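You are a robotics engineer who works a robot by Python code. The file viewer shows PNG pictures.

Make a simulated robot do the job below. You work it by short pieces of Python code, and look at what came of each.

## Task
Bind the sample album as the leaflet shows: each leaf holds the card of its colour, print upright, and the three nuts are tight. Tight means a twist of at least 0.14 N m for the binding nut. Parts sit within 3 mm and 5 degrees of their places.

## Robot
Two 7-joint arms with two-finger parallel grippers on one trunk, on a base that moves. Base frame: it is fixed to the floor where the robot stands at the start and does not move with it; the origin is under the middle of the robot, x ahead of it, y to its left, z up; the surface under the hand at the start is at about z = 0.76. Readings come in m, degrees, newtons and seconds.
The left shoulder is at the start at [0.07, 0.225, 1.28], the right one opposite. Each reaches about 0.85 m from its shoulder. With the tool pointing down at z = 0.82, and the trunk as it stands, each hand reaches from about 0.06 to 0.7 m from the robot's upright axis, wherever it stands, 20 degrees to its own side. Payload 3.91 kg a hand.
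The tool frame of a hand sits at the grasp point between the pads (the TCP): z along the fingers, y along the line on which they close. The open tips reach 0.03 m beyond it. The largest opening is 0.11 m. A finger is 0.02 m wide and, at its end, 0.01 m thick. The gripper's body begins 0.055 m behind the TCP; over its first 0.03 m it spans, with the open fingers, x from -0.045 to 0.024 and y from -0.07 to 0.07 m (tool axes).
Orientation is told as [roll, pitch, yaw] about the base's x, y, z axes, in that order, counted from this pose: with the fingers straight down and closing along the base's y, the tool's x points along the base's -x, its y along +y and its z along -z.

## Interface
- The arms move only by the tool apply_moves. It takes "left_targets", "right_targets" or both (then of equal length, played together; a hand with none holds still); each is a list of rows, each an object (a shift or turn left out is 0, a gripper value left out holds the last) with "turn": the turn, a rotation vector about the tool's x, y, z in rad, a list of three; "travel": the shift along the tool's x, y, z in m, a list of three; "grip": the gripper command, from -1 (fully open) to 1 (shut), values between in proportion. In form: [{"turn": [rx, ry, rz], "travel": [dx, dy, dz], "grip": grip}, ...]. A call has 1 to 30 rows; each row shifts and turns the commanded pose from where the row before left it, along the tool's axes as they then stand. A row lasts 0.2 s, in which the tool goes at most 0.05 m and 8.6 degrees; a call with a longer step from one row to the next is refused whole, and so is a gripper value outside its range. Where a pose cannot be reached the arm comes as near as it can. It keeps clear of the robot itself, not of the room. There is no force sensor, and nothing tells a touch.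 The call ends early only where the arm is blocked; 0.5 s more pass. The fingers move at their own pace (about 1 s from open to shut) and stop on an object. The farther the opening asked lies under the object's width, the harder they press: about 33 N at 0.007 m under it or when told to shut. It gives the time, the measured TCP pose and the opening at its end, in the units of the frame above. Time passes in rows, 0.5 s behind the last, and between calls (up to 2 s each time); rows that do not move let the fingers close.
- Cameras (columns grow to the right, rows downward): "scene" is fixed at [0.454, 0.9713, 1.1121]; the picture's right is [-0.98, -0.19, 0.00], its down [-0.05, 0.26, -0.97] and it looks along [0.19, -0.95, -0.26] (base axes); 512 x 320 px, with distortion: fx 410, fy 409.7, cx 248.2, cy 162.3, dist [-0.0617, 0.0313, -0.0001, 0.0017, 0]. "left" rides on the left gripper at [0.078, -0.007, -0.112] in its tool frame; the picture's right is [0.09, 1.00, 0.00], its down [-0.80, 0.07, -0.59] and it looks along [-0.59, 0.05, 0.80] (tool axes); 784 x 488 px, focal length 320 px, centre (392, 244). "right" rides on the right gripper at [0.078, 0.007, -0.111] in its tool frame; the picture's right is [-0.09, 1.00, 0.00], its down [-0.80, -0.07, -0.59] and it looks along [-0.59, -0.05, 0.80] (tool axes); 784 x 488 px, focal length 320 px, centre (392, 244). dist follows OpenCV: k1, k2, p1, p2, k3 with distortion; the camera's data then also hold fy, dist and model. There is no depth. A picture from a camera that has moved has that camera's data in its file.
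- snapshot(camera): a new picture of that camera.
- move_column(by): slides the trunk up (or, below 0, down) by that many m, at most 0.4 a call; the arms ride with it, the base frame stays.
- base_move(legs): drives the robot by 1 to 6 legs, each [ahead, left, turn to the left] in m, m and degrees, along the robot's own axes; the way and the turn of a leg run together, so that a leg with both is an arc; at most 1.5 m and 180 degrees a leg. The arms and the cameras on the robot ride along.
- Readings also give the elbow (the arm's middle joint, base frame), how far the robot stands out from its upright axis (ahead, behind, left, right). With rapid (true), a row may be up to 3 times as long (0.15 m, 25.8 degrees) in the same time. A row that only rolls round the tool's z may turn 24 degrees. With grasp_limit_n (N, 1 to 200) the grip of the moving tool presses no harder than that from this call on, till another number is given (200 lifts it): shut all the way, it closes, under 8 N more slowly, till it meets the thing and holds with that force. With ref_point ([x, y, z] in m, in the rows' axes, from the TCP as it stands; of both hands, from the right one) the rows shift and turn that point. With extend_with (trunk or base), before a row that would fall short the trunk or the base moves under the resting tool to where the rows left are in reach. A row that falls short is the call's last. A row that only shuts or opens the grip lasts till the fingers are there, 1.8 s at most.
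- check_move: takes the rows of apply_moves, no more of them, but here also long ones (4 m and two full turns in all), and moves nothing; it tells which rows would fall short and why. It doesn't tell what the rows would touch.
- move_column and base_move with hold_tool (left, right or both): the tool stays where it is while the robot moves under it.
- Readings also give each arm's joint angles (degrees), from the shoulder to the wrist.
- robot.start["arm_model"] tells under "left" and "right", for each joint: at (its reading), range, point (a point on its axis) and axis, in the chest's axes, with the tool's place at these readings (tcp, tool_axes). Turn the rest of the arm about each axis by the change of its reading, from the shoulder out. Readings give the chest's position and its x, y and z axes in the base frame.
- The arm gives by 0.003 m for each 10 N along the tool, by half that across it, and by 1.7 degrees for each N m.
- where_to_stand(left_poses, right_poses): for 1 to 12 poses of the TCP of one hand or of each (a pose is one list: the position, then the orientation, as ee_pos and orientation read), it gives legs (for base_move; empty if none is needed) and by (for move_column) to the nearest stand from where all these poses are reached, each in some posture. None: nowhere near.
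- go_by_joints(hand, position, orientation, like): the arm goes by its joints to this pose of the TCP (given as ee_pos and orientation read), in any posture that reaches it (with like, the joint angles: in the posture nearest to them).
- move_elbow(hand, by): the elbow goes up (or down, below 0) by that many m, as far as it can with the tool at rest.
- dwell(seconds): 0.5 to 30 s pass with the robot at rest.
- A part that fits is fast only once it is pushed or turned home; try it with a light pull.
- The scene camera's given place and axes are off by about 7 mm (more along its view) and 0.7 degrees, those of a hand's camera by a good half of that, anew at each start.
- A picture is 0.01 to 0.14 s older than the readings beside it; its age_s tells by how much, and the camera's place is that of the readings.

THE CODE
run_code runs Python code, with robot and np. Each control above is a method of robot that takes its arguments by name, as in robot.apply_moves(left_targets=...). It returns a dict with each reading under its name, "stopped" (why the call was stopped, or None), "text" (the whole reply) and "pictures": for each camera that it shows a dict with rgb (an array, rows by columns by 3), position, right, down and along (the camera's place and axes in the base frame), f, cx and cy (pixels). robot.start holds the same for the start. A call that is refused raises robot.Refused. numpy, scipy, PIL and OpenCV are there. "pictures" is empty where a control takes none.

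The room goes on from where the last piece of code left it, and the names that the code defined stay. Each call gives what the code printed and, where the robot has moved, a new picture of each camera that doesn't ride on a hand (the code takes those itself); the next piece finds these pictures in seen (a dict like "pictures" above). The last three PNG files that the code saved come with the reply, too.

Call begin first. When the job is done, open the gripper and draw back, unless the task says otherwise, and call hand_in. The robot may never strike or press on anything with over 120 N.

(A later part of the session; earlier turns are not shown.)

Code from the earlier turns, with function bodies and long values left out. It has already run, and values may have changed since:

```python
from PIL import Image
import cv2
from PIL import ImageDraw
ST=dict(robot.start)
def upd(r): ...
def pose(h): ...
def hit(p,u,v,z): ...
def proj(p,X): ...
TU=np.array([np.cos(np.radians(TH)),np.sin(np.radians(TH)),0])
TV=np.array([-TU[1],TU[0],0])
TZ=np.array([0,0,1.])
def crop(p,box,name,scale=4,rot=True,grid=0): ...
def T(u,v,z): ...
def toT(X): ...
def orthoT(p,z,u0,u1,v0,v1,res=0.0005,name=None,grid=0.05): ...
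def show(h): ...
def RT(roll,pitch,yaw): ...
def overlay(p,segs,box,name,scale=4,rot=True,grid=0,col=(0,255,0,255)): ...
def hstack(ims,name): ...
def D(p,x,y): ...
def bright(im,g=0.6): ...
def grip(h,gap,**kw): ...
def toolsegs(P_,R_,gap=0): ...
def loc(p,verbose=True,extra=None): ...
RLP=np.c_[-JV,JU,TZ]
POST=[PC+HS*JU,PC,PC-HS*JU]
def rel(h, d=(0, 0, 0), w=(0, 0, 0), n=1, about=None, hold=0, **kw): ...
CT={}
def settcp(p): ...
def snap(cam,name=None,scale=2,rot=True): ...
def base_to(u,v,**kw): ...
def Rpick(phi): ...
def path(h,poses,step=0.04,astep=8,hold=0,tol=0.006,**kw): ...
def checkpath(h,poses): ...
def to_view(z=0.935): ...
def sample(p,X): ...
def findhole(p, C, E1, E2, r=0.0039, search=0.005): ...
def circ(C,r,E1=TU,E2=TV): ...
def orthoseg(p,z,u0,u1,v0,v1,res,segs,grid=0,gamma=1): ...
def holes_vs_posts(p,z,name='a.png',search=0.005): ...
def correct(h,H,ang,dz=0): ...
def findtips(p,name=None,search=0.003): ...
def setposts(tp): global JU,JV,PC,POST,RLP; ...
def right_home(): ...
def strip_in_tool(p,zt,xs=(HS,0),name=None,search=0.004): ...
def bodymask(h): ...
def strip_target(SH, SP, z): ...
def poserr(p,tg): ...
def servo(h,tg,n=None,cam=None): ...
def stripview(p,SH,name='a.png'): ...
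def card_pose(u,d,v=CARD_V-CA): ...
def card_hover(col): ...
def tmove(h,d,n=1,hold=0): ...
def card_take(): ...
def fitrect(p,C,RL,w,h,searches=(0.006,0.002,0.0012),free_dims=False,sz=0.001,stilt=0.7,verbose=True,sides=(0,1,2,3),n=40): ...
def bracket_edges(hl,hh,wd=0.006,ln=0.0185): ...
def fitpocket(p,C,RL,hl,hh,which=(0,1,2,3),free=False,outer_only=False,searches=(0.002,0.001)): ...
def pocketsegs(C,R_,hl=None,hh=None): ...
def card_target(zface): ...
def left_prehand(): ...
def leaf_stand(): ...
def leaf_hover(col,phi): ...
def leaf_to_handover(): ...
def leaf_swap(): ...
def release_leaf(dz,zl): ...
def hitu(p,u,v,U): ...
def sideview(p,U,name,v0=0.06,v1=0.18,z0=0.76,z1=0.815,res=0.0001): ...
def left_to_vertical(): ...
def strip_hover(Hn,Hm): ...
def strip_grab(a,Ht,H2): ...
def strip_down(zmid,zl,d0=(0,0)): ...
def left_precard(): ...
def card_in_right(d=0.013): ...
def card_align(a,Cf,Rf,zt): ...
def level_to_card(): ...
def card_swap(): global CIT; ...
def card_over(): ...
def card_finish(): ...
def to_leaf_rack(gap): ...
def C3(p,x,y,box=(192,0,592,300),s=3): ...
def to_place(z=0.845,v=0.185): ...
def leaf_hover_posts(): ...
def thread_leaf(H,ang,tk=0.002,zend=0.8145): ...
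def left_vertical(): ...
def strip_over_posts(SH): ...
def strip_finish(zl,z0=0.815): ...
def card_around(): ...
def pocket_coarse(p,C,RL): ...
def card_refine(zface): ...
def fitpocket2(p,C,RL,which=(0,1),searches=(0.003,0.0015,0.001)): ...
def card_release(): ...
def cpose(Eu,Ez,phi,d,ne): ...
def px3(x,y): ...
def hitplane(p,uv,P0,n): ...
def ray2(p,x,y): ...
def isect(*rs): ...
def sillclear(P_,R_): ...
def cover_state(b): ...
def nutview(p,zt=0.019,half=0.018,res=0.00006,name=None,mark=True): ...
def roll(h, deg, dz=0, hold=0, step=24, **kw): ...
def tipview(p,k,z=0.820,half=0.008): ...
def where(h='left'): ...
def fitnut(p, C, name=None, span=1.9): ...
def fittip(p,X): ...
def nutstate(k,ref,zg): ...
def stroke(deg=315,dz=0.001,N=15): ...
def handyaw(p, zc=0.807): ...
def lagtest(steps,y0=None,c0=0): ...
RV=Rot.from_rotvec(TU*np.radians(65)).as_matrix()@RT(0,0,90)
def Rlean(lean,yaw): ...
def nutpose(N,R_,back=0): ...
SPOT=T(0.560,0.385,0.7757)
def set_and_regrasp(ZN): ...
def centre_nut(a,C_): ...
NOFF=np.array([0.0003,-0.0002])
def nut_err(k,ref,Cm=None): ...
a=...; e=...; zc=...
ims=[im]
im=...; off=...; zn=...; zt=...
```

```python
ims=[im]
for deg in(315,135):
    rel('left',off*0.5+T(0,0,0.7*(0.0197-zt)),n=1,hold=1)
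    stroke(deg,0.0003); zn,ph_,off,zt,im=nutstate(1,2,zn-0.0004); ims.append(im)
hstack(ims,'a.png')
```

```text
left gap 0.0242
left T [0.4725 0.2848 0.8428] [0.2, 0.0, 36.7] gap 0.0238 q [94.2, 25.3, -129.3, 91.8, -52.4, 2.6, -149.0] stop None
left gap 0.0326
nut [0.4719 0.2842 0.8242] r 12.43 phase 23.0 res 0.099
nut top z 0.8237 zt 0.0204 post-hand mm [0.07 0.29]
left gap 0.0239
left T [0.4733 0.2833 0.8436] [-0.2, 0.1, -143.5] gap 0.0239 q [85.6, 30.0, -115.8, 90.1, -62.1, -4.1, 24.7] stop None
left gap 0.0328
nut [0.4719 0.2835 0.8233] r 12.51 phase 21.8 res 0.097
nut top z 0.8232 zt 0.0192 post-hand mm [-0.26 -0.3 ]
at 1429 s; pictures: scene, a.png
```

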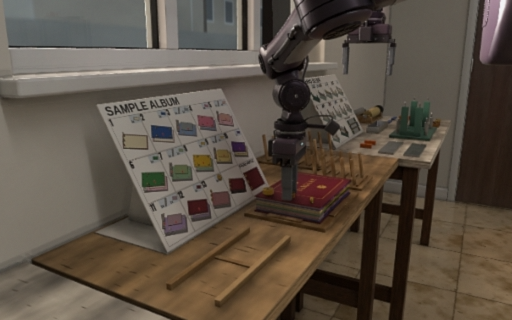

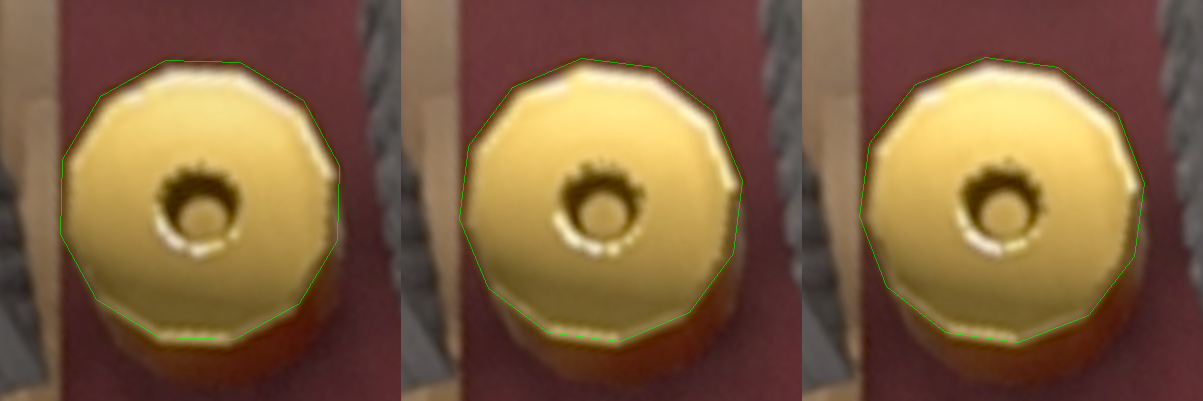

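```python
def firm(k,ref,N=26):
    y0,c=lagtest([2,2,2])
    grip('left',0,grasp_limit_n=N); upd(robot.dwell(seconds=0.5))
    y0,c=lagtest([0.001]+[3]*12,y0,c); show('left')
    grip('left',0.033); y0,c=lagtest([2,2],y0,c); roll('left',-46,hold=2)
im0=im
firm(1,2); zn,ph_,off,zt,im=nutstate(1,2,0.8232); hstack([im0,im],'a.png')
```

```text
[(2, 0.0, 29, 0.0328), (4, -0.13, 28, 0.0328), (6, -0.14, 28, 0.0328)]
left gap 0.0227
[(6.001, 3.16, 40, 0.0227), (9.001000000000001, 0.03, 29, 0.0222), (12.001000000000001, 0.23, 28, 0.0223), (15.001000000000001, 0.38, 26, 0.0226), (18.001, 0.42, 24, 0.0228), (21.001, 0.41, 24, 0.0231), (24.001, 0.39, 23, 0.0237), (27.001, -1.78, 25, 0.0238), (30.001, 0.23, 21, 0.024), (33.001000000000005, -0.21, 20, 0.024), (36.001000000000005, -0.1, 21, 0.024), (39.001000000000005, 0.05, 28, 0.0239), (42.001000000000005, 0.03, 27, 0.0233)]
left T [0.4718 0.2836 0.8431] [-0.1, 0.3, -50.2] gap 0.0233 q [74.2, 33.1, -99.2, 87.5, -71.6, -12.4, 111.5] stop None
left gap 0.0325
[(44.001000000000005, -0.16, 31, 0.0325), (46.001000000000005, -0.13, 31, 0.0325)]
nut [0.4735 0.284  0.8232] r 12.54 phase 23.0 res 0.1
nut top z 0.8233 zt 0.02 post-hand mm [-0.62 -0.36]
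at 1442 s; pictures: scene, a.png
```

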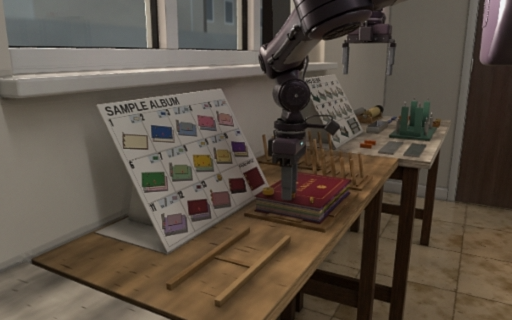

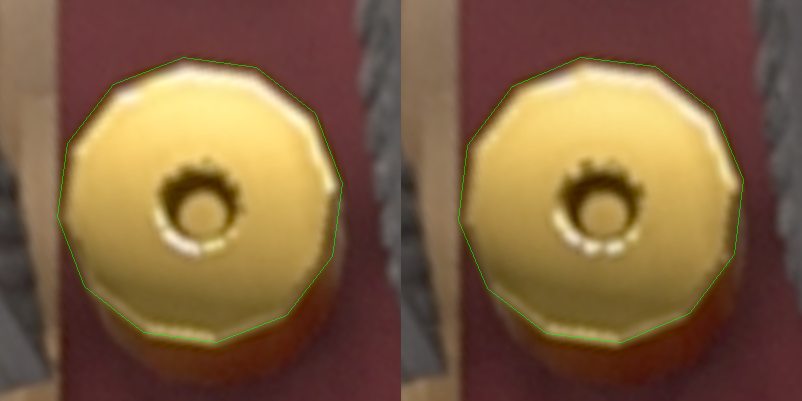

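```python
rel('left',T(0,0,0.05),n=3)
path('left',[(T(0.46,0.24,0.97),RT(0,0,0),0.04)])
base_to(0.08,-0.15)
R3=Rlean(26,0); N3=T(0.7617,-0.040,0.7757)
seq=[(N3-R3[:,2]*0.16,R3,0.04)]
if checkpath('left',seq+[nutpose(N3,R3)]):
    path('left',seq,hold=3); m1=snap('left','a.png')
```

```text
left T [0.4593 0.2391 0.969 ] [-0.1, 0.3, -18.3] gap 0.0397 q [97.3, 28.8, -108.2, 100.8, -74.4, 3.7, 161.5] stop None
base [ 0.083 -0.147] -18.4 None
every row is in reach
left T [ 0.6911 -0.038   0.921 ] [-0.2, -26.1, -18.0] gap 0.0397 q [90.5, 24.4, -114.4, 82.9, -52.0, -19.0, 147.3] stop None
at 1449 s; pictures: scene, a.png
```

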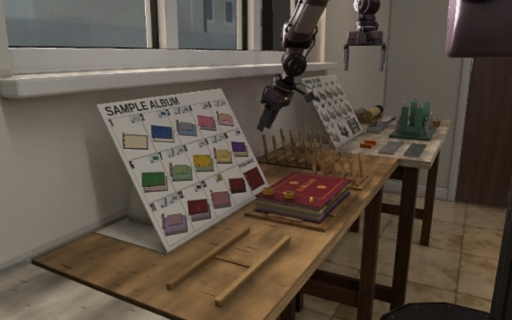

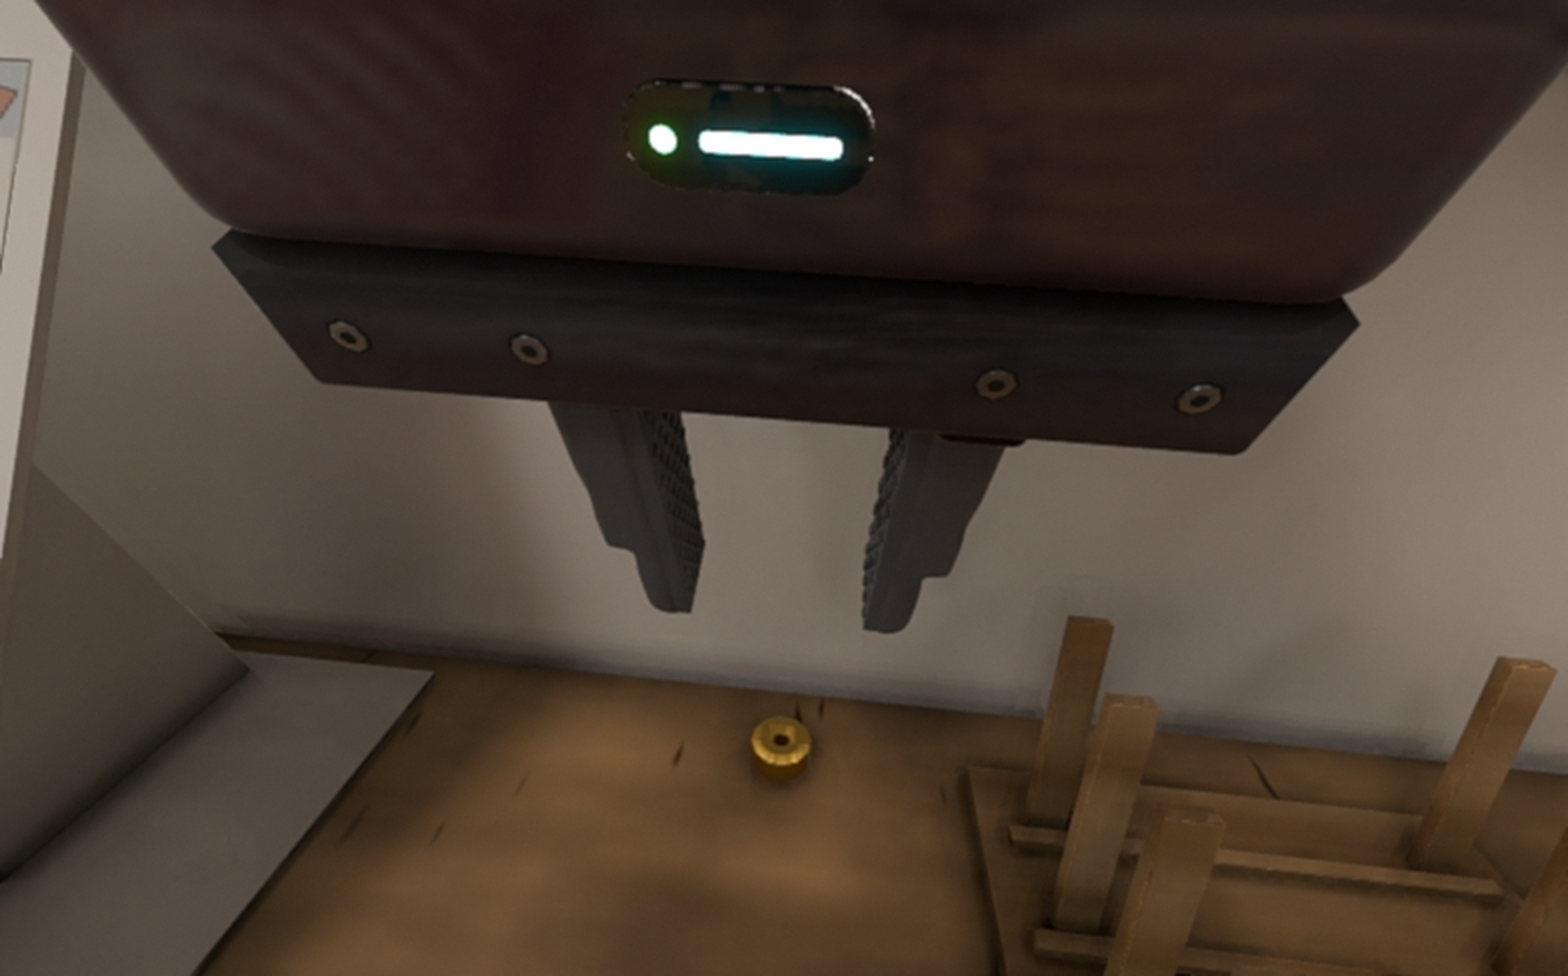

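```python
N3=hit(*D(m1,781,739),0.7757); print(toT(N3))
path('left',[nutpose(N3,R3,0.03)],step=0.02,hold=3)
m2=snap('left'); overlay(m2,[circ(N3,0.012),circ(N3,0.003)]+toolsegs(*m2['tcp'],0.04),(312,80,472,220),'a.png',7,grid=10)
```

```text
[ 0.76023368 -0.03783342  0.7757    ]
left T [ 0.7361 -0.0388  0.8216] [0.0, -26.0, -18.6] gap 0.0397 q [78.1, 13.2, -118.3, 56.7, -39.9, -13.1, 136.9] stop None
at 1451 s; pictures: scene, a.png
```

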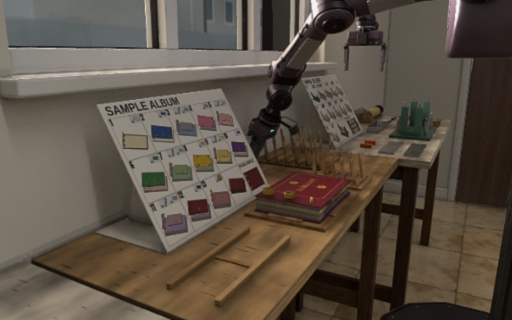

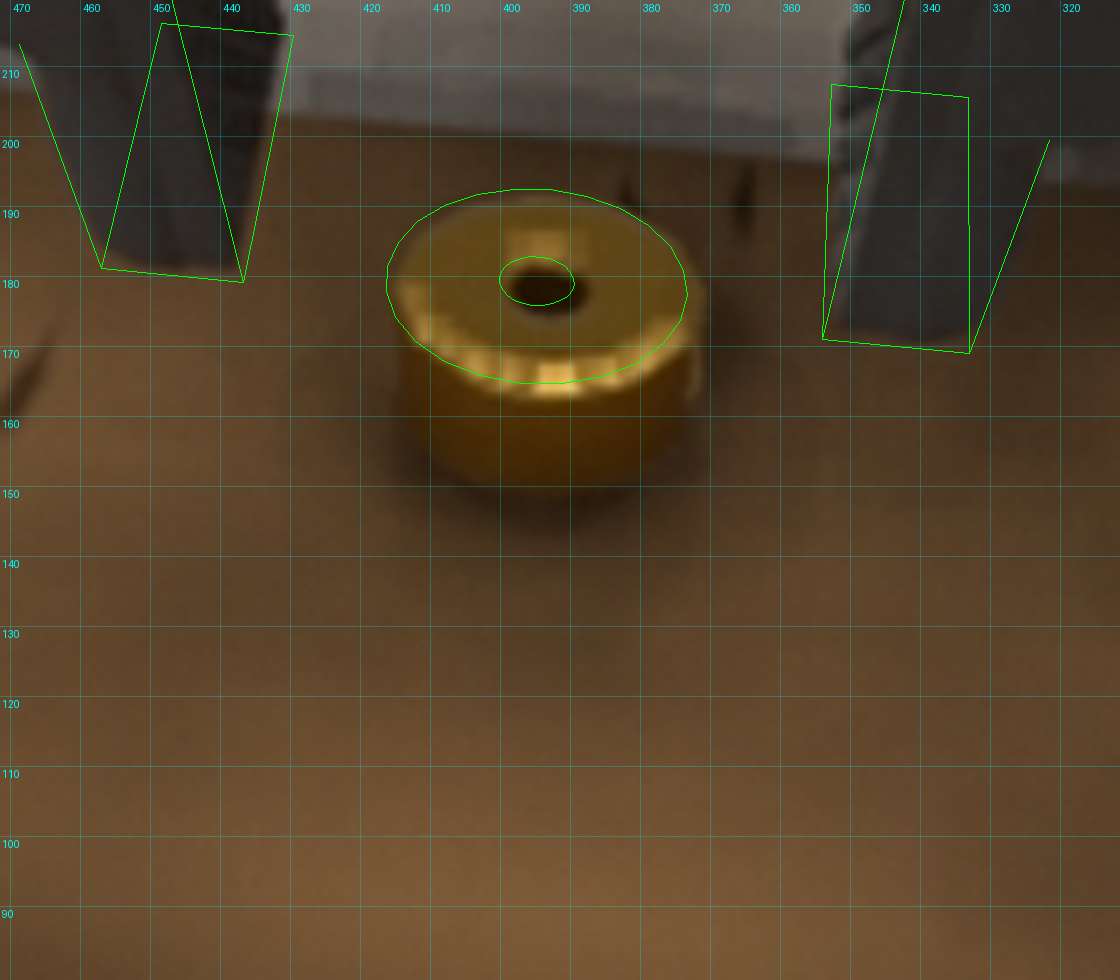

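```python
N3=hit(m2,393.0,177.7,0.7757)
path('left',[nutpose(N3,R3)],step=0.008,hold=2)
grip('left',0,grasp_limit_n=26); assert 0.021<ST['left_finger_gap']<0.0255
ZN=pose('left')[0][2]; i1=crop(snap('left'),(312,120,472,260),None,4)
rel('left',T(0,0,0.015),n=2); P_,R_=pose('left')
path('left',[(P_-R_[:,2]*0.14,R_),(T(0.54,-0.03,0.95),R_)],step=0.03)
i2=crop(snap('left'),(312,120,472,260),None,4); hstack([i1,i2],'a.png')
base_to(0.0,0.14)
P_,R_=nutpose(SPOT,Rlean(26,-20)); path('left',[(P_+T(-0.02,0,0.13),R_),(P_+[0,0,0.07],R_),(P_+[0,0,0.012],R_)],step=0.02,hold=3); snap('left','b.png',1)
```

```text
left T [ 0.7475 -0.0392  0.7938] [0.3, -26.0, -18.4] gap 0.0397 q [73.5, 8.5, -118.6, 46.0, -37.5, -10.3, 133.8] stop None
left gap 0.0238
left T [ 0.5401 -0.0275  0.9502] [0.3, -25.8, -18.4] gap 0.0238 q [93.6, 36.2, -114.1, 117.4, -63.8, -32.9, 167.4] stop None
base [-0.003  0.133] -18.3 None
left T [0.5506 0.3883 0.8052] [0.4, -26.0, -38.5] gap 0.0238 q [81.2, 47.2, -125.1, 87.3, -23.2, -12.9, 106.4] stop None
at 1465 s; pictures: scene, a.png, b.png
```

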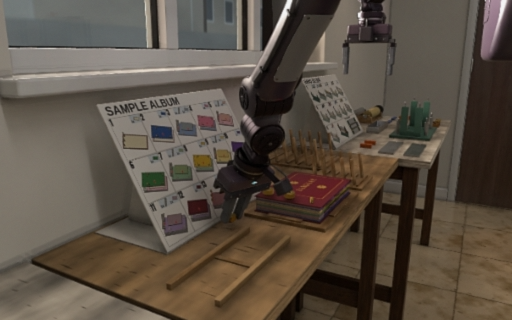

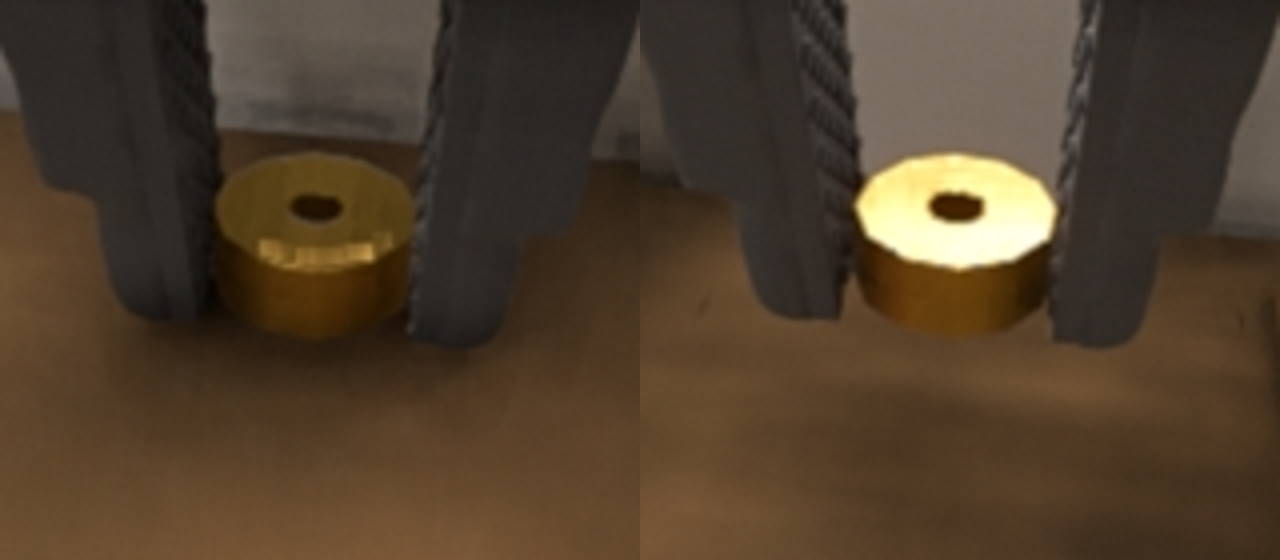

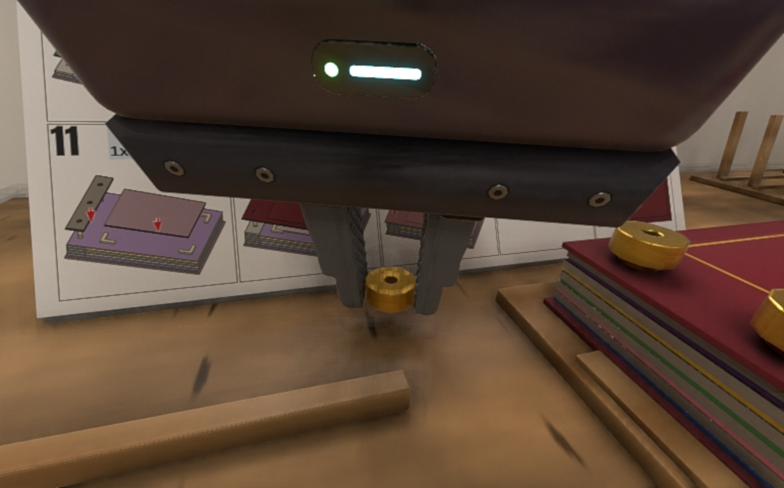

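```python
a,C_=set_and_regrasp(ZN)
```

```text
left T [0.5486 0.3887 0.7952] [0.4, -26.0, -38.5] gap 0.0238 q [76.9, 46.9, -121.8, 84.7, -22.7, -13.1, 104.0] stop None
left gap 0.036
left T [0.5598 0.3839 0.8301] [-0.1, 0.1, -18.4] gap 0.036 q [80.2, 30.4, -113.1, 63.2, -60.9, 4.6, 125.6] stop None
left T [0.5606 0.3856 0.8103] [-0.1, 0.1, -18.3] gap 0.036 q [78.0, 29.0, -113.4, 59.9, -59.1, 4.8, 124.3] stop None
nut [0.5619 0.3834 0.7757] r 12.07 phase 1.4 res 0.069
nut [0.5619 0.3834 0.7757] r 12.07 phase 1.7 res 0.068
at 1471 s; pictures: scene, b.png
```

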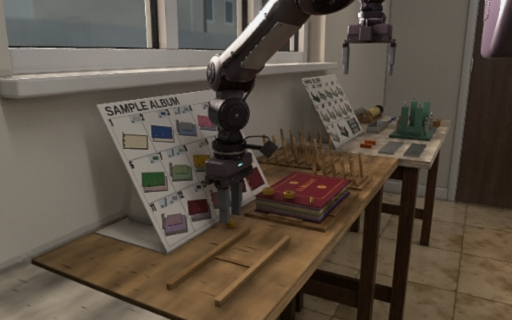

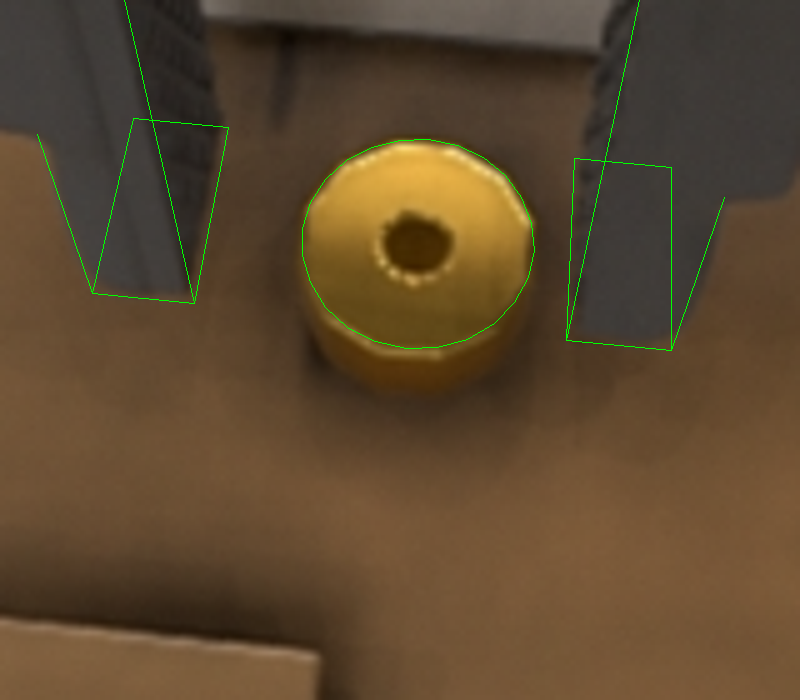

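```python
centre_nut(a,C_)
grip('left',0,grasp_limit_n=26)
path('left',[(T(0.555,0.385,0.89),RT(0,0,0)),(T(0.47,0.30,0.895),RT(0,0,-90)),(np.r_[POST[2][:2],0.889]+T(0,0.001,0),RT(0,0,-180))],step=0.02,hold=3)
a=snap('left')
def midnut(a):
    C=np.r_[POST[1][:2],0.8232]+T(0,0.001,0)
    C,r,ph,im=fitnut(a,C,span=3.1); midnut.im=im; return C
Cm=midnut(a)
hstack([nutview(a,res=0.00009),tipview(a,2),midnut.im],'b.png')
```

```text
left T [0.5633 0.3823 0.7955] [-0.1, 0.2, -18.3] gap 0.036 q [75.9, 26.8, -113.6, 56.2, -57.8, 5.2, 123.4] stop None
left gap 0.0228
left gap 0.032
left gap 0.0228
left gap 0.0318
left gap 0.0226
left T [0.5632 0.3812 0.7959] [0.2, -0.1, -18.2] gap 0.0226 q [71.9, 28.6, -102.3, 55.5, -63.6, -1.8, 118.3] stop None
left gap 0.0226
left T [0.4202 0.2861 0.8888] [0.1, -0.1, 162.0] gap 0.0226 q [96.1, 34.6, -121.8, 107.4, -61.3, -3.5, -19.5] stop None
nut [0.4739 0.2849 0.8232] r 12.58 phase 23.8 res 0.11
at 1489 s; pictures: scene, a.png, b.png
```

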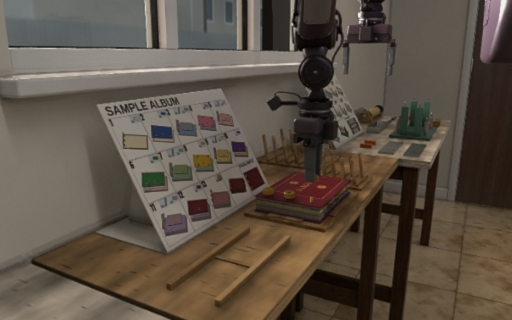

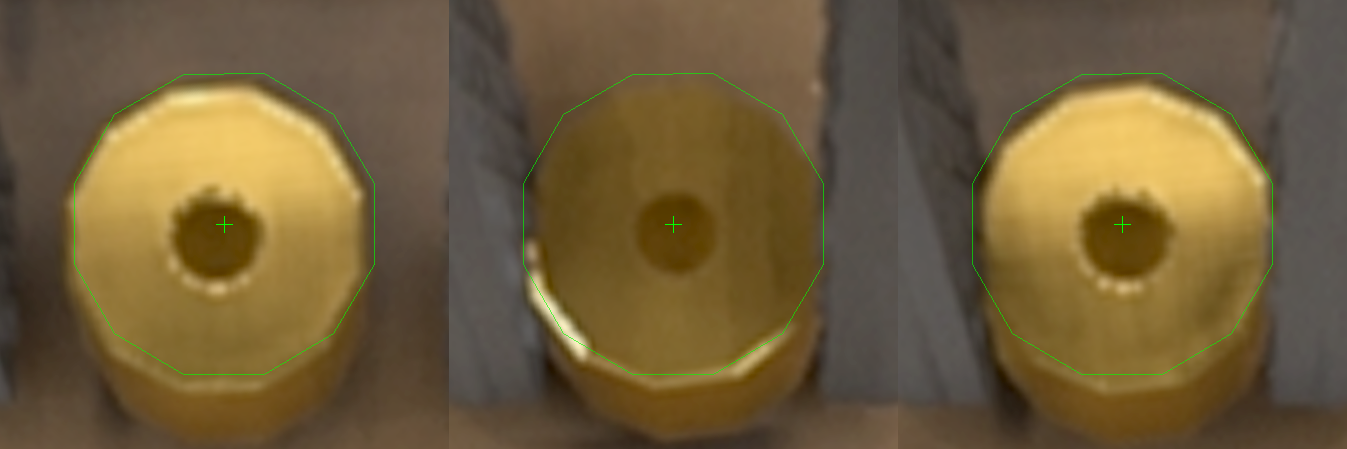

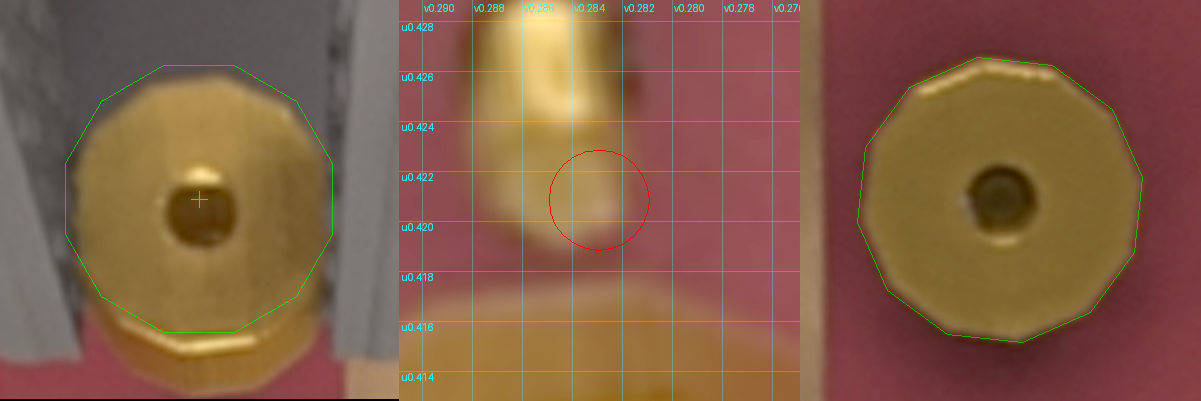

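```python
ref_=lambda a: midnut(a)+T(-0.00015,-0.0001,0)
a,e=nut_err(2,1,ref_); rel('left',e+[0,0,0.8612-a['tcp'][0][2]],n=5,hold=3)
for it in range(4):
    a,e=nut_err(2,1,ref_)
    if np.linalg.norm(e)<0.0006: break
    rel('left',0.55*e,n=1,hold=3)
assert np.linalg.norm(e)<0.0008
zc=a['tcp'][0][2]
for i in range(8):
    tmove('left',(0,0,0.002),n=2,hold=2); zc-=0.002
    a,e=nut_err(2,1,ref_); z=a['tcp'][0][2]; print('  lag',round((z-zc)*1000,1))
    if z-zc>0.0018 or zc<0.8472: break
hstack([nutview(a,res=0.00009),midnut.im],'b.png'); show('left')
```

```text
nut [0.4739 0.2848 0.8232] r 12.58 phase 23.9 res 0.114
post - nut mm [-0.06 -1.29] z 0.8892
nut [0.4744 0.285  0.8232] r 12.55 phase 22.6 res 0.118
post - nut mm [-0.54 -0.77] z 0.8617
nut [0.4732 0.2844 0.8232] r 12.57 phase 23.5 res 0.122
post - nut mm [-0.49  0.23] z 0.8617
nut [0.4733 0.2847 0.8232] r 12.46 phase 22.1 res 0.12
post - nut mm [-0.51 -0.18] z 0.8587
  lag -0.9
nut [0.4737 0.2844 0.8232] r 12.49 phase 22.8 res 0.106
post - nut mm [ 0.06 -0.22] z 0.8567
  lag -1.0
nut [0.4735 0.2847 0.8232] r 12.52 phase 22.8 res 0.111
post - nut mm [-0.79  0.36] z 0.855
  lag -0.6
nut [0.4735 0.2842 0.8232] r 12.49 phase 22.4 res 0.12
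post - nut mm [-0.6  0. ] z 0.8524
  lag -1.3
nut [0.4736 0.2847 0.8232] r 12.55 phase 22.1 res 0.081
post - nut mm [-0.2  -0.05] z 0.8512
  lag -0.5
nut [0.4739 0.2851 0.8232] r 12.47 phase 22.1 res 0.121
post - nut mm [-0.32 -0.21] z 0.8487
  lag -0.9
nut [0.4736 0.2835 0.8232] r 12.5 phase 22.1 res 0.099
post - nut mm [-0.18  0.03] z 0.8479
  lag 0.2
nut [0.4736 0.2835 0.8232] r 12.5 phase 22.5 res 0.104
post - nut mm [-0.18  0.  ] z 0.8478
  lag 2.2
left T [0.4209 0.284  0.8481] [0.1, -0.1, 162.0] gap 0.0226 q [90.6, 32.4, -123.4, 102.3, -57.3, -6.2, -22.0] stop None
at 1500 s; pictures: scene, b.png
```

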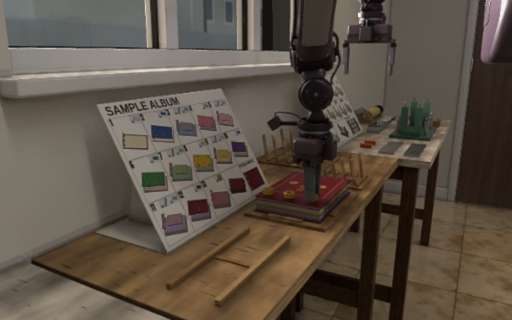

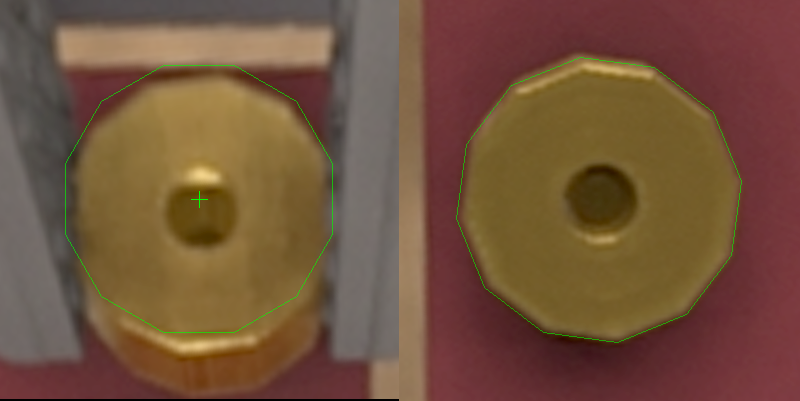

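```python
tmove('left',(0,0,-0.0014),n=1,hold=1)
grip('left',0,grasp_limit_n=15)
roll('left',135,dz=0.0003,hold=1,step=15); show('left'); assert not ST['stopped']
grip('left',0.033); tmove('left',(0,0,-0.0008),n=1); roll('left',-315,hold=2); show('left')
def nutstate2():
    a=snap('left'); P_,R_=a['tcp']; c=a['position']
    C_,r_,ph_,im=fitnut(a,P_+R_[:,2]*0.0197); d=R_.T@(C_-c); c0=CT['left'][0]; t=(0.0-c0[0])/d[0]; q=c0+t*d
    print('zt',round(q[2],4),'y mm',round(q[1]*1000,2),'top z',round(P_[2]-q[2],4)); return q,ph_,im
q,ph_,im=nutstate2(); ims=[im]
for i in range(3):
    assert abs(q[1])<0.002 and 0.016<q[2]<0.0235
    tmove('left',(0,0.5*q[1],0.4*(q[2]-0.0197)),n=1,hold=1)
    stroke(315,0.0008); q,ph_,im=nutstate2(); ims.append(im)
hstack(ims,'a.png')
```

```text
left gap 0.0223
left T [0.4202 0.2845 0.8465] [-0.1, 0.0, 26.4] gap 0.0223 q [94.0, 29.8, -128.9, 102.6, -52.9, -4.4, -155.2] stop None
left gap 0.0324
left T [0.4206 0.284  0.8474] [-0.1, -0.1, -18.2] gap 0.0324 q [68.1, 38.7, -94.1, 98.8, -74.3, -19.6, 147.9] stop None
nut [0.4195 0.2842 0.8276] r 12.31 phase 23.1 res 0.081
zt 0.0205 y mm -0.06 top z 0.8268
left gap 0.0229
left T [0.4211 0.2839 0.8454] [0.2, 0.2, 26.8] gap 0.0229 q [94.8, 29.6, -129.3, 103.0, -52.9, -3.6, -154.3] stop None
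left gap 0.0328
nut [0.4213 0.2839 0.826 ] r 12.4 phase 8.0 res 0.108
zt 0.018 y mm -0.02 top z 0.8277
left gap 0.0226
left T [0.4205 0.2835 0.8454] [0.1, 0.4, 26.7] gap 0.0226 q [95.1, 29.9, -129.5, 103.4, -52.7, -3.5, -154.5] stop None
left gap 0.0327
nut [0.4204 0.2838 0.8244] r 12.5 phase 23.3 res 0.069
zt 0.0186 y mm 0.02 top z 0.8255
left gap 0.0227
left T [0.4202 0.2838 0.8438] [0.0, 0.3, 26.5] gap 0.0227 q [96.1, 29.4, -130.6, 103.7, -51.9, -3.1, -154.0] stop None
left gap 0.0326
nut [0.4205 0.2837 0.8243] r 12.45 phase 8.4 res 0.089
zt 0.0187 y mm -0.13 top z 0.8253
at 1539 s; pictures: scene, a.png
```

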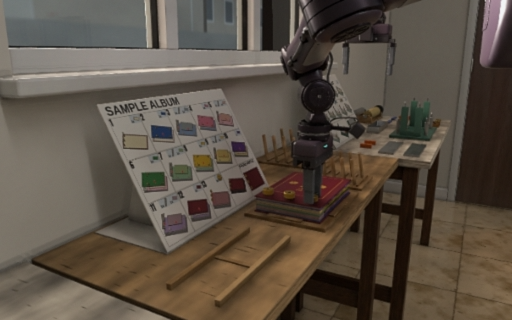

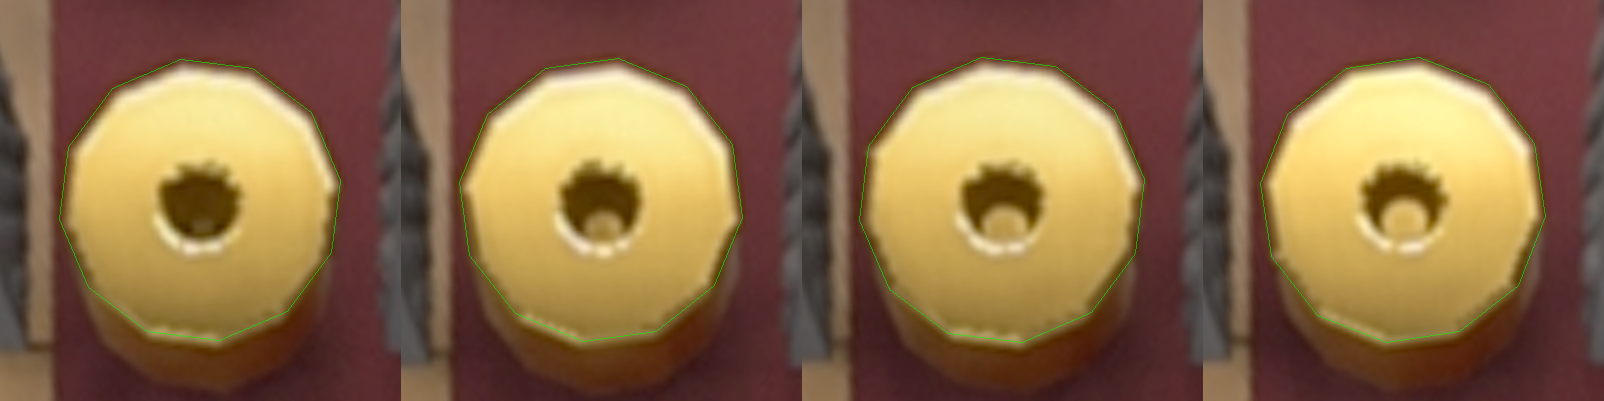

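```python
ims=[im]
for deg in(315,315,135):
    assert abs(q[1])<0.002 and 0.016<q[2]<0.0235
    tmove('left',(0,0.5*q[1],0.4*(q[2]-0.0197)),n=1,hold=1)
    stroke(deg,0.0004 if deg>200 else 0); q,ph_,im=nutstate2(); ims.append(im)
hstack(ims,'a.png')
```

```text
left gap 0.0225
left T [0.4199 0.2839 0.8424] [-0.3, 0.3, 26.5] gap 0.0225 q [93.9, 30.7, -127.8, 103.2, -53.9, -4.4, -155.6] stop None
left gap 0.0326
nut [0.4206 0.2841 0.8239] r 12.3 phase 22.8 res 0.073
zt 0.0203 y mm 0.43 top z 0.8234
left gap 0.023
left T [0.4202 0.2837 0.8436] [-0.1, 0.1, 27.0] gap 0.0229 q [94.9, 30.9, -127.7, 104.0, -54.6, -4.0, -154.6] stop None
left gap 0.0324
nut [0.4209 0.2838 0.8238] r 12.38 phase 9.1 res 0.047
zt 0.0198 y mm -0.15 top z 0.8237
left gap 0.0224
left T [0.421  0.2848 0.8433] [0.1, -0.3, -153.1] gap 0.0223 q [83.9, 36.4, -112.8, 102.3, -64.7, -10.1, 19.6] stop None
left gap 0.0323
nut [0.4204 0.2841 0.8243] r 12.28 phase 8.2 res 0.079
zt 0.0195 y mm -0.39 top z 0.8245
at 1566 s; pictures: scene, a.png
```

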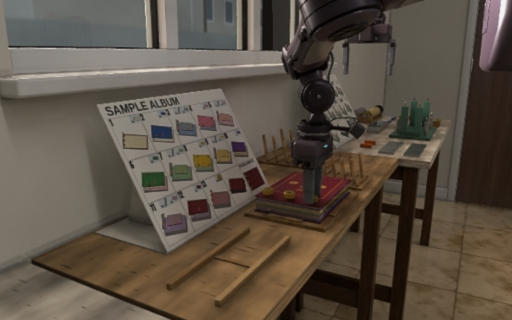

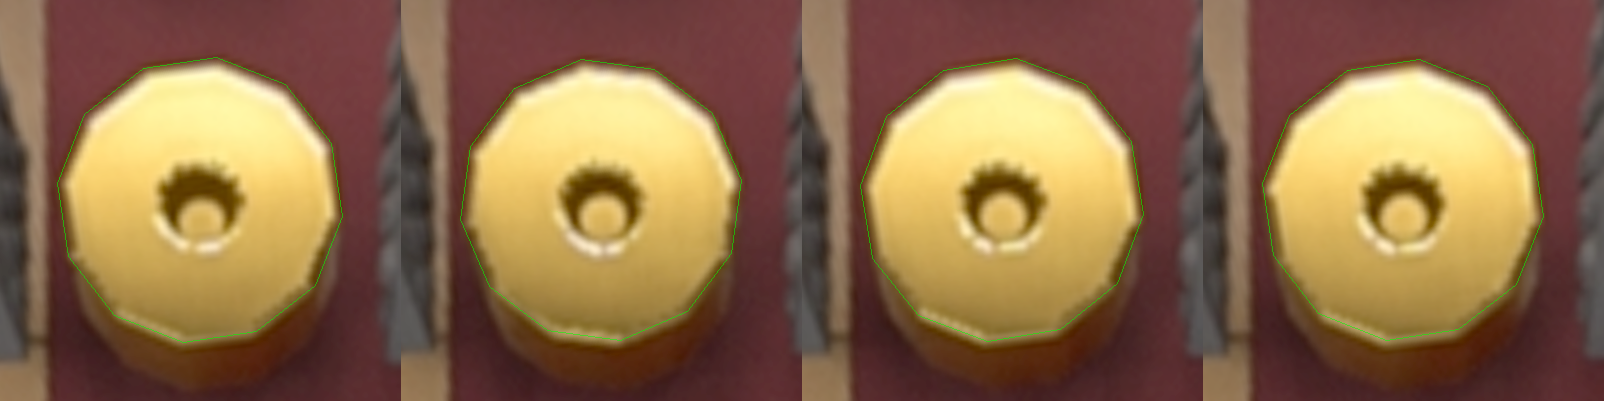

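```python
handyaw_left=handyaw
def handyaw(p,zc=0.807):
    P_,R_=p['tcp']; vs=np.arange(0.15,0.238,0.002); us=np.arange(0.4045,0.4175,0.0001)
    X=us[None,:,None]*TU+vs[:,None,None]*TV+zc*TZ; uv=proj(p,X[:,65]); c=sample(p,X)[...,1]
    ok=(uv[:,0]>12)&(uv[:,0]<770)&(uv[:,1]>12)&(uv[:,1]<160); w=np.maximum(c-c.min(1,keepdims=True)-0.4*np.ptp(c,axis=1)[:,None],0); uc=(w*us).sum(1)/(w.sum(1)+1e-9)
    ok&=(np.ptp(c,axis=1)>25)&((w>0).sum(1)<35)
    Y=uc[ok,None]*TU+vs[ok,None]*TV+zc*TZ; d=(Y-p['position'])@R_; q=d[:,:2]/d[:,2:]*0.15
    for it in range(3):
        m=q.mean(0); e=np.linalg.svd(q-m)[2]; r=(q-m)@e[1]; q=q[abs(r)<max(2.5*np.median(abs(r))*1.5,0.00005)]
    return float(-np.degrees(np.arctan(e[0,0]/e[0,1]))),len(q)
roll('left',-12,hold=1); roll('left',2,hold=1); show('left'); print(handyaw(snap('left')))
im0=im
y0,c=lagtest([2,2,2])
grip('left',0,grasp_limit_n=26); upd(robot.dwell(seconds=0.5))
y0,c=lagtest([0.001]+[3]*12,y0,c); show('left')
grip('left',0.033); y0,c=lagtest([2,2],y0,c); roll('left',-36,hold=2)
q,ph_,im=nutstate2(); hstack([im0,im],'a.png')
```

```text
left T [0.4213 0.2844 0.8434] [-0.1, 0.1, -8.3] gap 0.0323 q [70.2, 38.9, -94.6, 100.1, -75.4, -18.1, 159.3] stop None
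(9.641370388302771, 44)
[(2, 0.0, 44, 0.0323), (4, 0.32, 44, 0.0323), (6, 0.32, 44, 0.0323)]
left gap 0.0226
[(6.001, -0.19, 44, 0.0223), (9.001000000000001, 0.53, 44, 0.0223), (12.001000000000001, 0.74, 38, 0.0223), (15.001000000000001, -84.64, 0, 0.0227), (18.001, -81.64, 0, 0.0232), (21.001, -78.64, 0, 0.0235), (24.001, -75.64, 0, 0.0238), (27.001, -72.64, 0, 0.0238), (30.001, -69.64, 0, 0.0239), (33.001000000000005, -66.64, 0, 0.0239), (36.001000000000005, -63.64, 0, 0.0238), (39.001000000000005, -60.64, 0, 0.0236), (42.001000000000005, -57.64, 0, 0.0235)]
left T [0.4199 0.2856 0.8439] [-0.3, -0.3, -50.0] gap 0.0235 q [74.3, 39.1, -99.7, 101.4, -72.4, -15.8, 119.0] stop None
left gap 0.0326
[(44.001000000000005, -55.64, 0, 0.0326), (46.001000000000005, -53.64, 0, 0.0326)]
nut [0.4199 0.2846 0.8236] r 12.42 phase 8.6 res 0.075
zt 0.0193 y mm -0.15 top z 0.824
at 1581 s; pictures: scene, a.png
```

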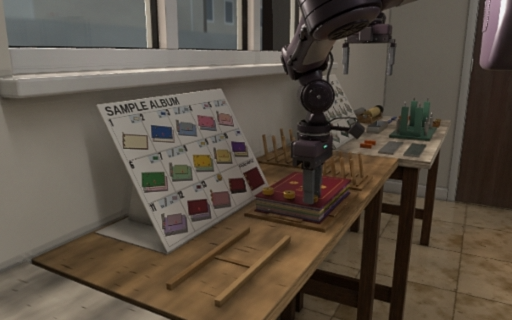

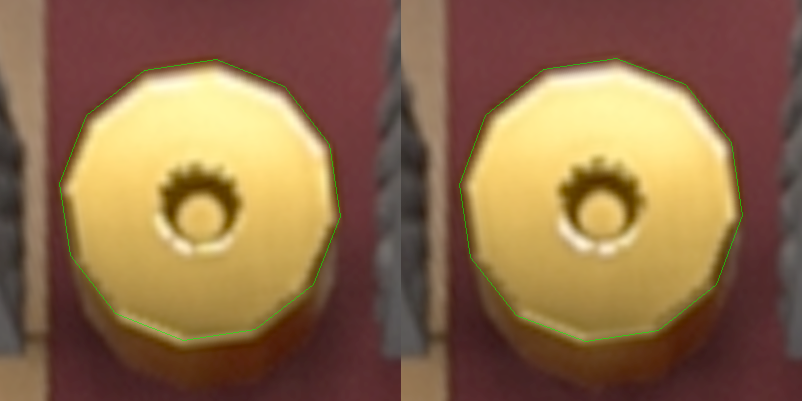

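```python
rel('left',T(0,0,0.06),n=3)
path('left',[(T(0.44,0.42,1.0),RT(0,0,-20),0.11)])
seq=[(T(0.46,0.05,1.03),RV),(T(0.473,0.225,0.93),RV),(T(0.473,0.225,0.878),RV)]
if checkpath('right',seq):
    path('right',seq,step=0.03,hold=3)
    r1=snap('right'); print(toT(r1['position']))
    uv=proj(r1,POST[1]-[0,0,0.006]).astype(int); bright(crop(r1,(uv[0]-130,uv[1]-40,uv[0]+130,uv[1]+40),None,6),0.7).save('a.png')
    Z,U_=np.meshgrid(np.arange(0.83,0.798,-0.0001),np.arange(0.40,0.546,0.0001),indexing='ij'); X=U_[...,None]*TU+0.283*TV+Z[...,None]*TZ
    uv=proj(r1,X).astype(np.float32); im=bright(Image.fromarray(cv2.remap(r1['rgb'],uv[...,0],uv[...,1],cv2.INTER_CUBIC)),0.6); d=ImageDraw.Draw(im,'RGBA')
    for z in np.arange(0.80,0.83,0.004): r=(0.83-z)/0.0001; d.line([(0,r),(im.width,r)],fill=(0,255,255,70)); d.text((2,r),f'{z:.3f}',fill=(0,255,255,255))
    im.save('b.png')
```

```text
left T [0.442  0.4187 1.0002] [0.0, -0.3, -38.2] gap 0.1096 q [110.5, 58.8, -117.7, 110.9, -76.7, 5.9, 120.2] stop None
every row is in reach
right T [0.4734 0.2272 0.8795] [-0.3, -64.8, 71.8] gap 0.1101 q [70.6, 26.3, -115.7, 82.3, 1.4, 23.3, 61.6] stop None
[0.46606596 0.08460816 0.85603406]
at 1589 s; pictures: scene, a.png, b.png
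```

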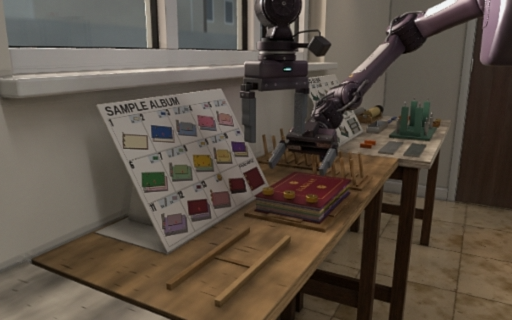

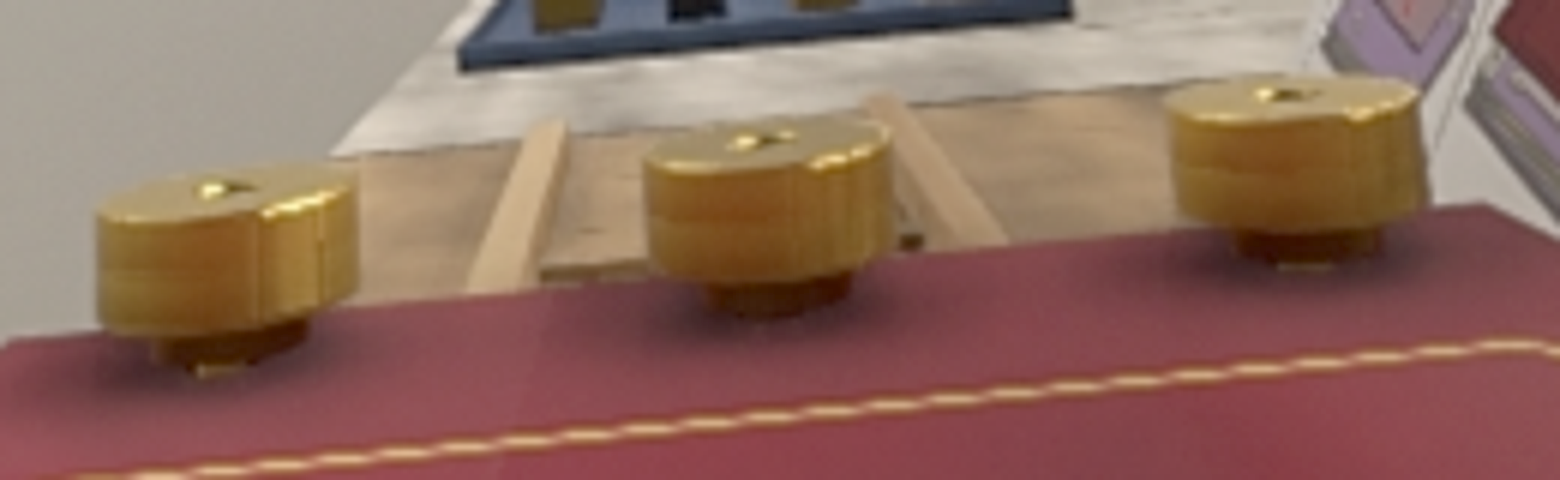

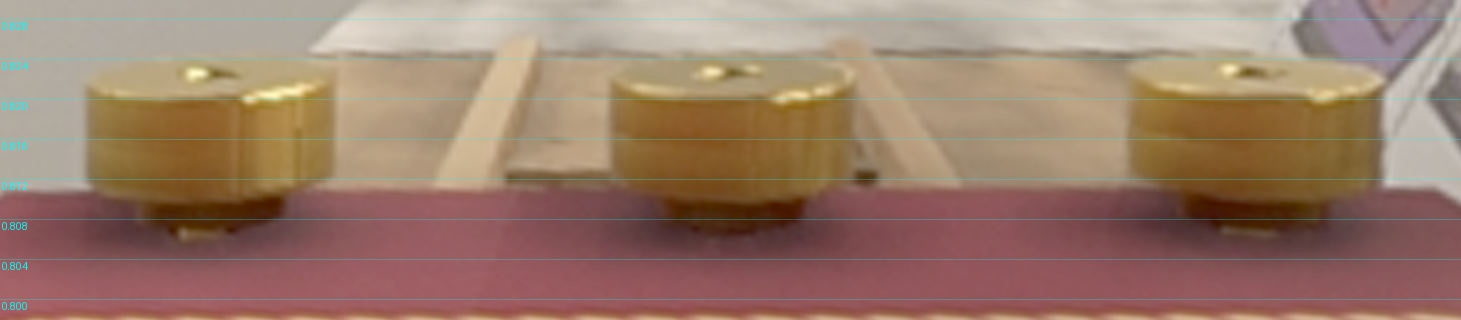

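```python
path('right',[(T(0.473,0.20,0.915),RV),(T(0.473,0.045,0.905),RV)],step=0.03,hold=3)
r2=snap('right'); print(toT(r2['position']))
Z,U_=np.meshgrid(np.arange(0.815,0.76,-0.00012),np.arange(0.383,0.563,0.00012),indexing='ij'); X=U_[...,None]*TU+0.079*TV+Z[...,None]*TZ
uv=proj(r2,X).astype(np.float32); im=bright(Image.fromarray(cv2.remap(r2['rgb'],uv[...,0],uv[...,1],cv2.INTER_CUBIC)),0.6); d=ImageDraw.Draw(im,'RGBA')
for u in (0.395,0.398,0.401,0.545,0.548,0.551): c=(u-0.383)/0.00012; d.line([(c,0),(c,im.height)],fill=(0,255,255,90))
im.save('b.png')
path('right',[(T(0.46,0.03,1.0),RV),(T(0.45,-0.03,1.04),RT(0,0,90)),(T(0.48,0.05,1.02),RT(0,0,180)),(T(0.48,0.10,1.0),RT(0,0,270)),(T(0.477,0.225,0.945),RT(0,0,270))],hold=3)
a=settcp(loc(snap('right')))
Cc,Rc,ww,hh=fitrect(a,T(0.473,0.187,0.807),RLP,0.226,0.1555,searches=(0.004,0.002,0.001),sz=0.002,stilt=0.3)
for a_ in(-1,1):
    for b_ in(-1,1): print(np.round(toT(Cc+Rc@[a_*0.113,b_*0.0778,0]),4))
orthoT(a,0.807,0.38,0.57,0.06,0.32,0.00025,'a.png',0.02)
```

```text
right T [0.4739 0.0426 0.9038] [0.4, -65.0, 71.3] gap 0.1101 q [77.6, 50.2, -122.1, 89.4, -0.2, 40.4, 54.4] stop None
[ 0.46719533 -0.09945404  0.8798413 ]
right T [0.476  0.2244 0.9456] [0.1, 0.2, -108.1] gap 0.1101 q [104.5, -10.6, -124.2, 74.9, -56.7, 22.6, -91.9] stop None
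loc n 59 res 0.059 d [ 0.21 -1.23 -0.02] [-0.01 -0.   -0.03]
rect d mm [-1.28 -0.36  0.54] deg [ 0.25 -0.04  0.08] dims [0.226  0.1555] inl 132 / 160
[0.3943 0.3009 0.8071]
[0.5499 0.3016 0.8078]
[0.3954 0.0749 0.8073]
[0.551  0.0756 0.808 ]
at 1602 s; pictures: scene, b.png, a.png
```

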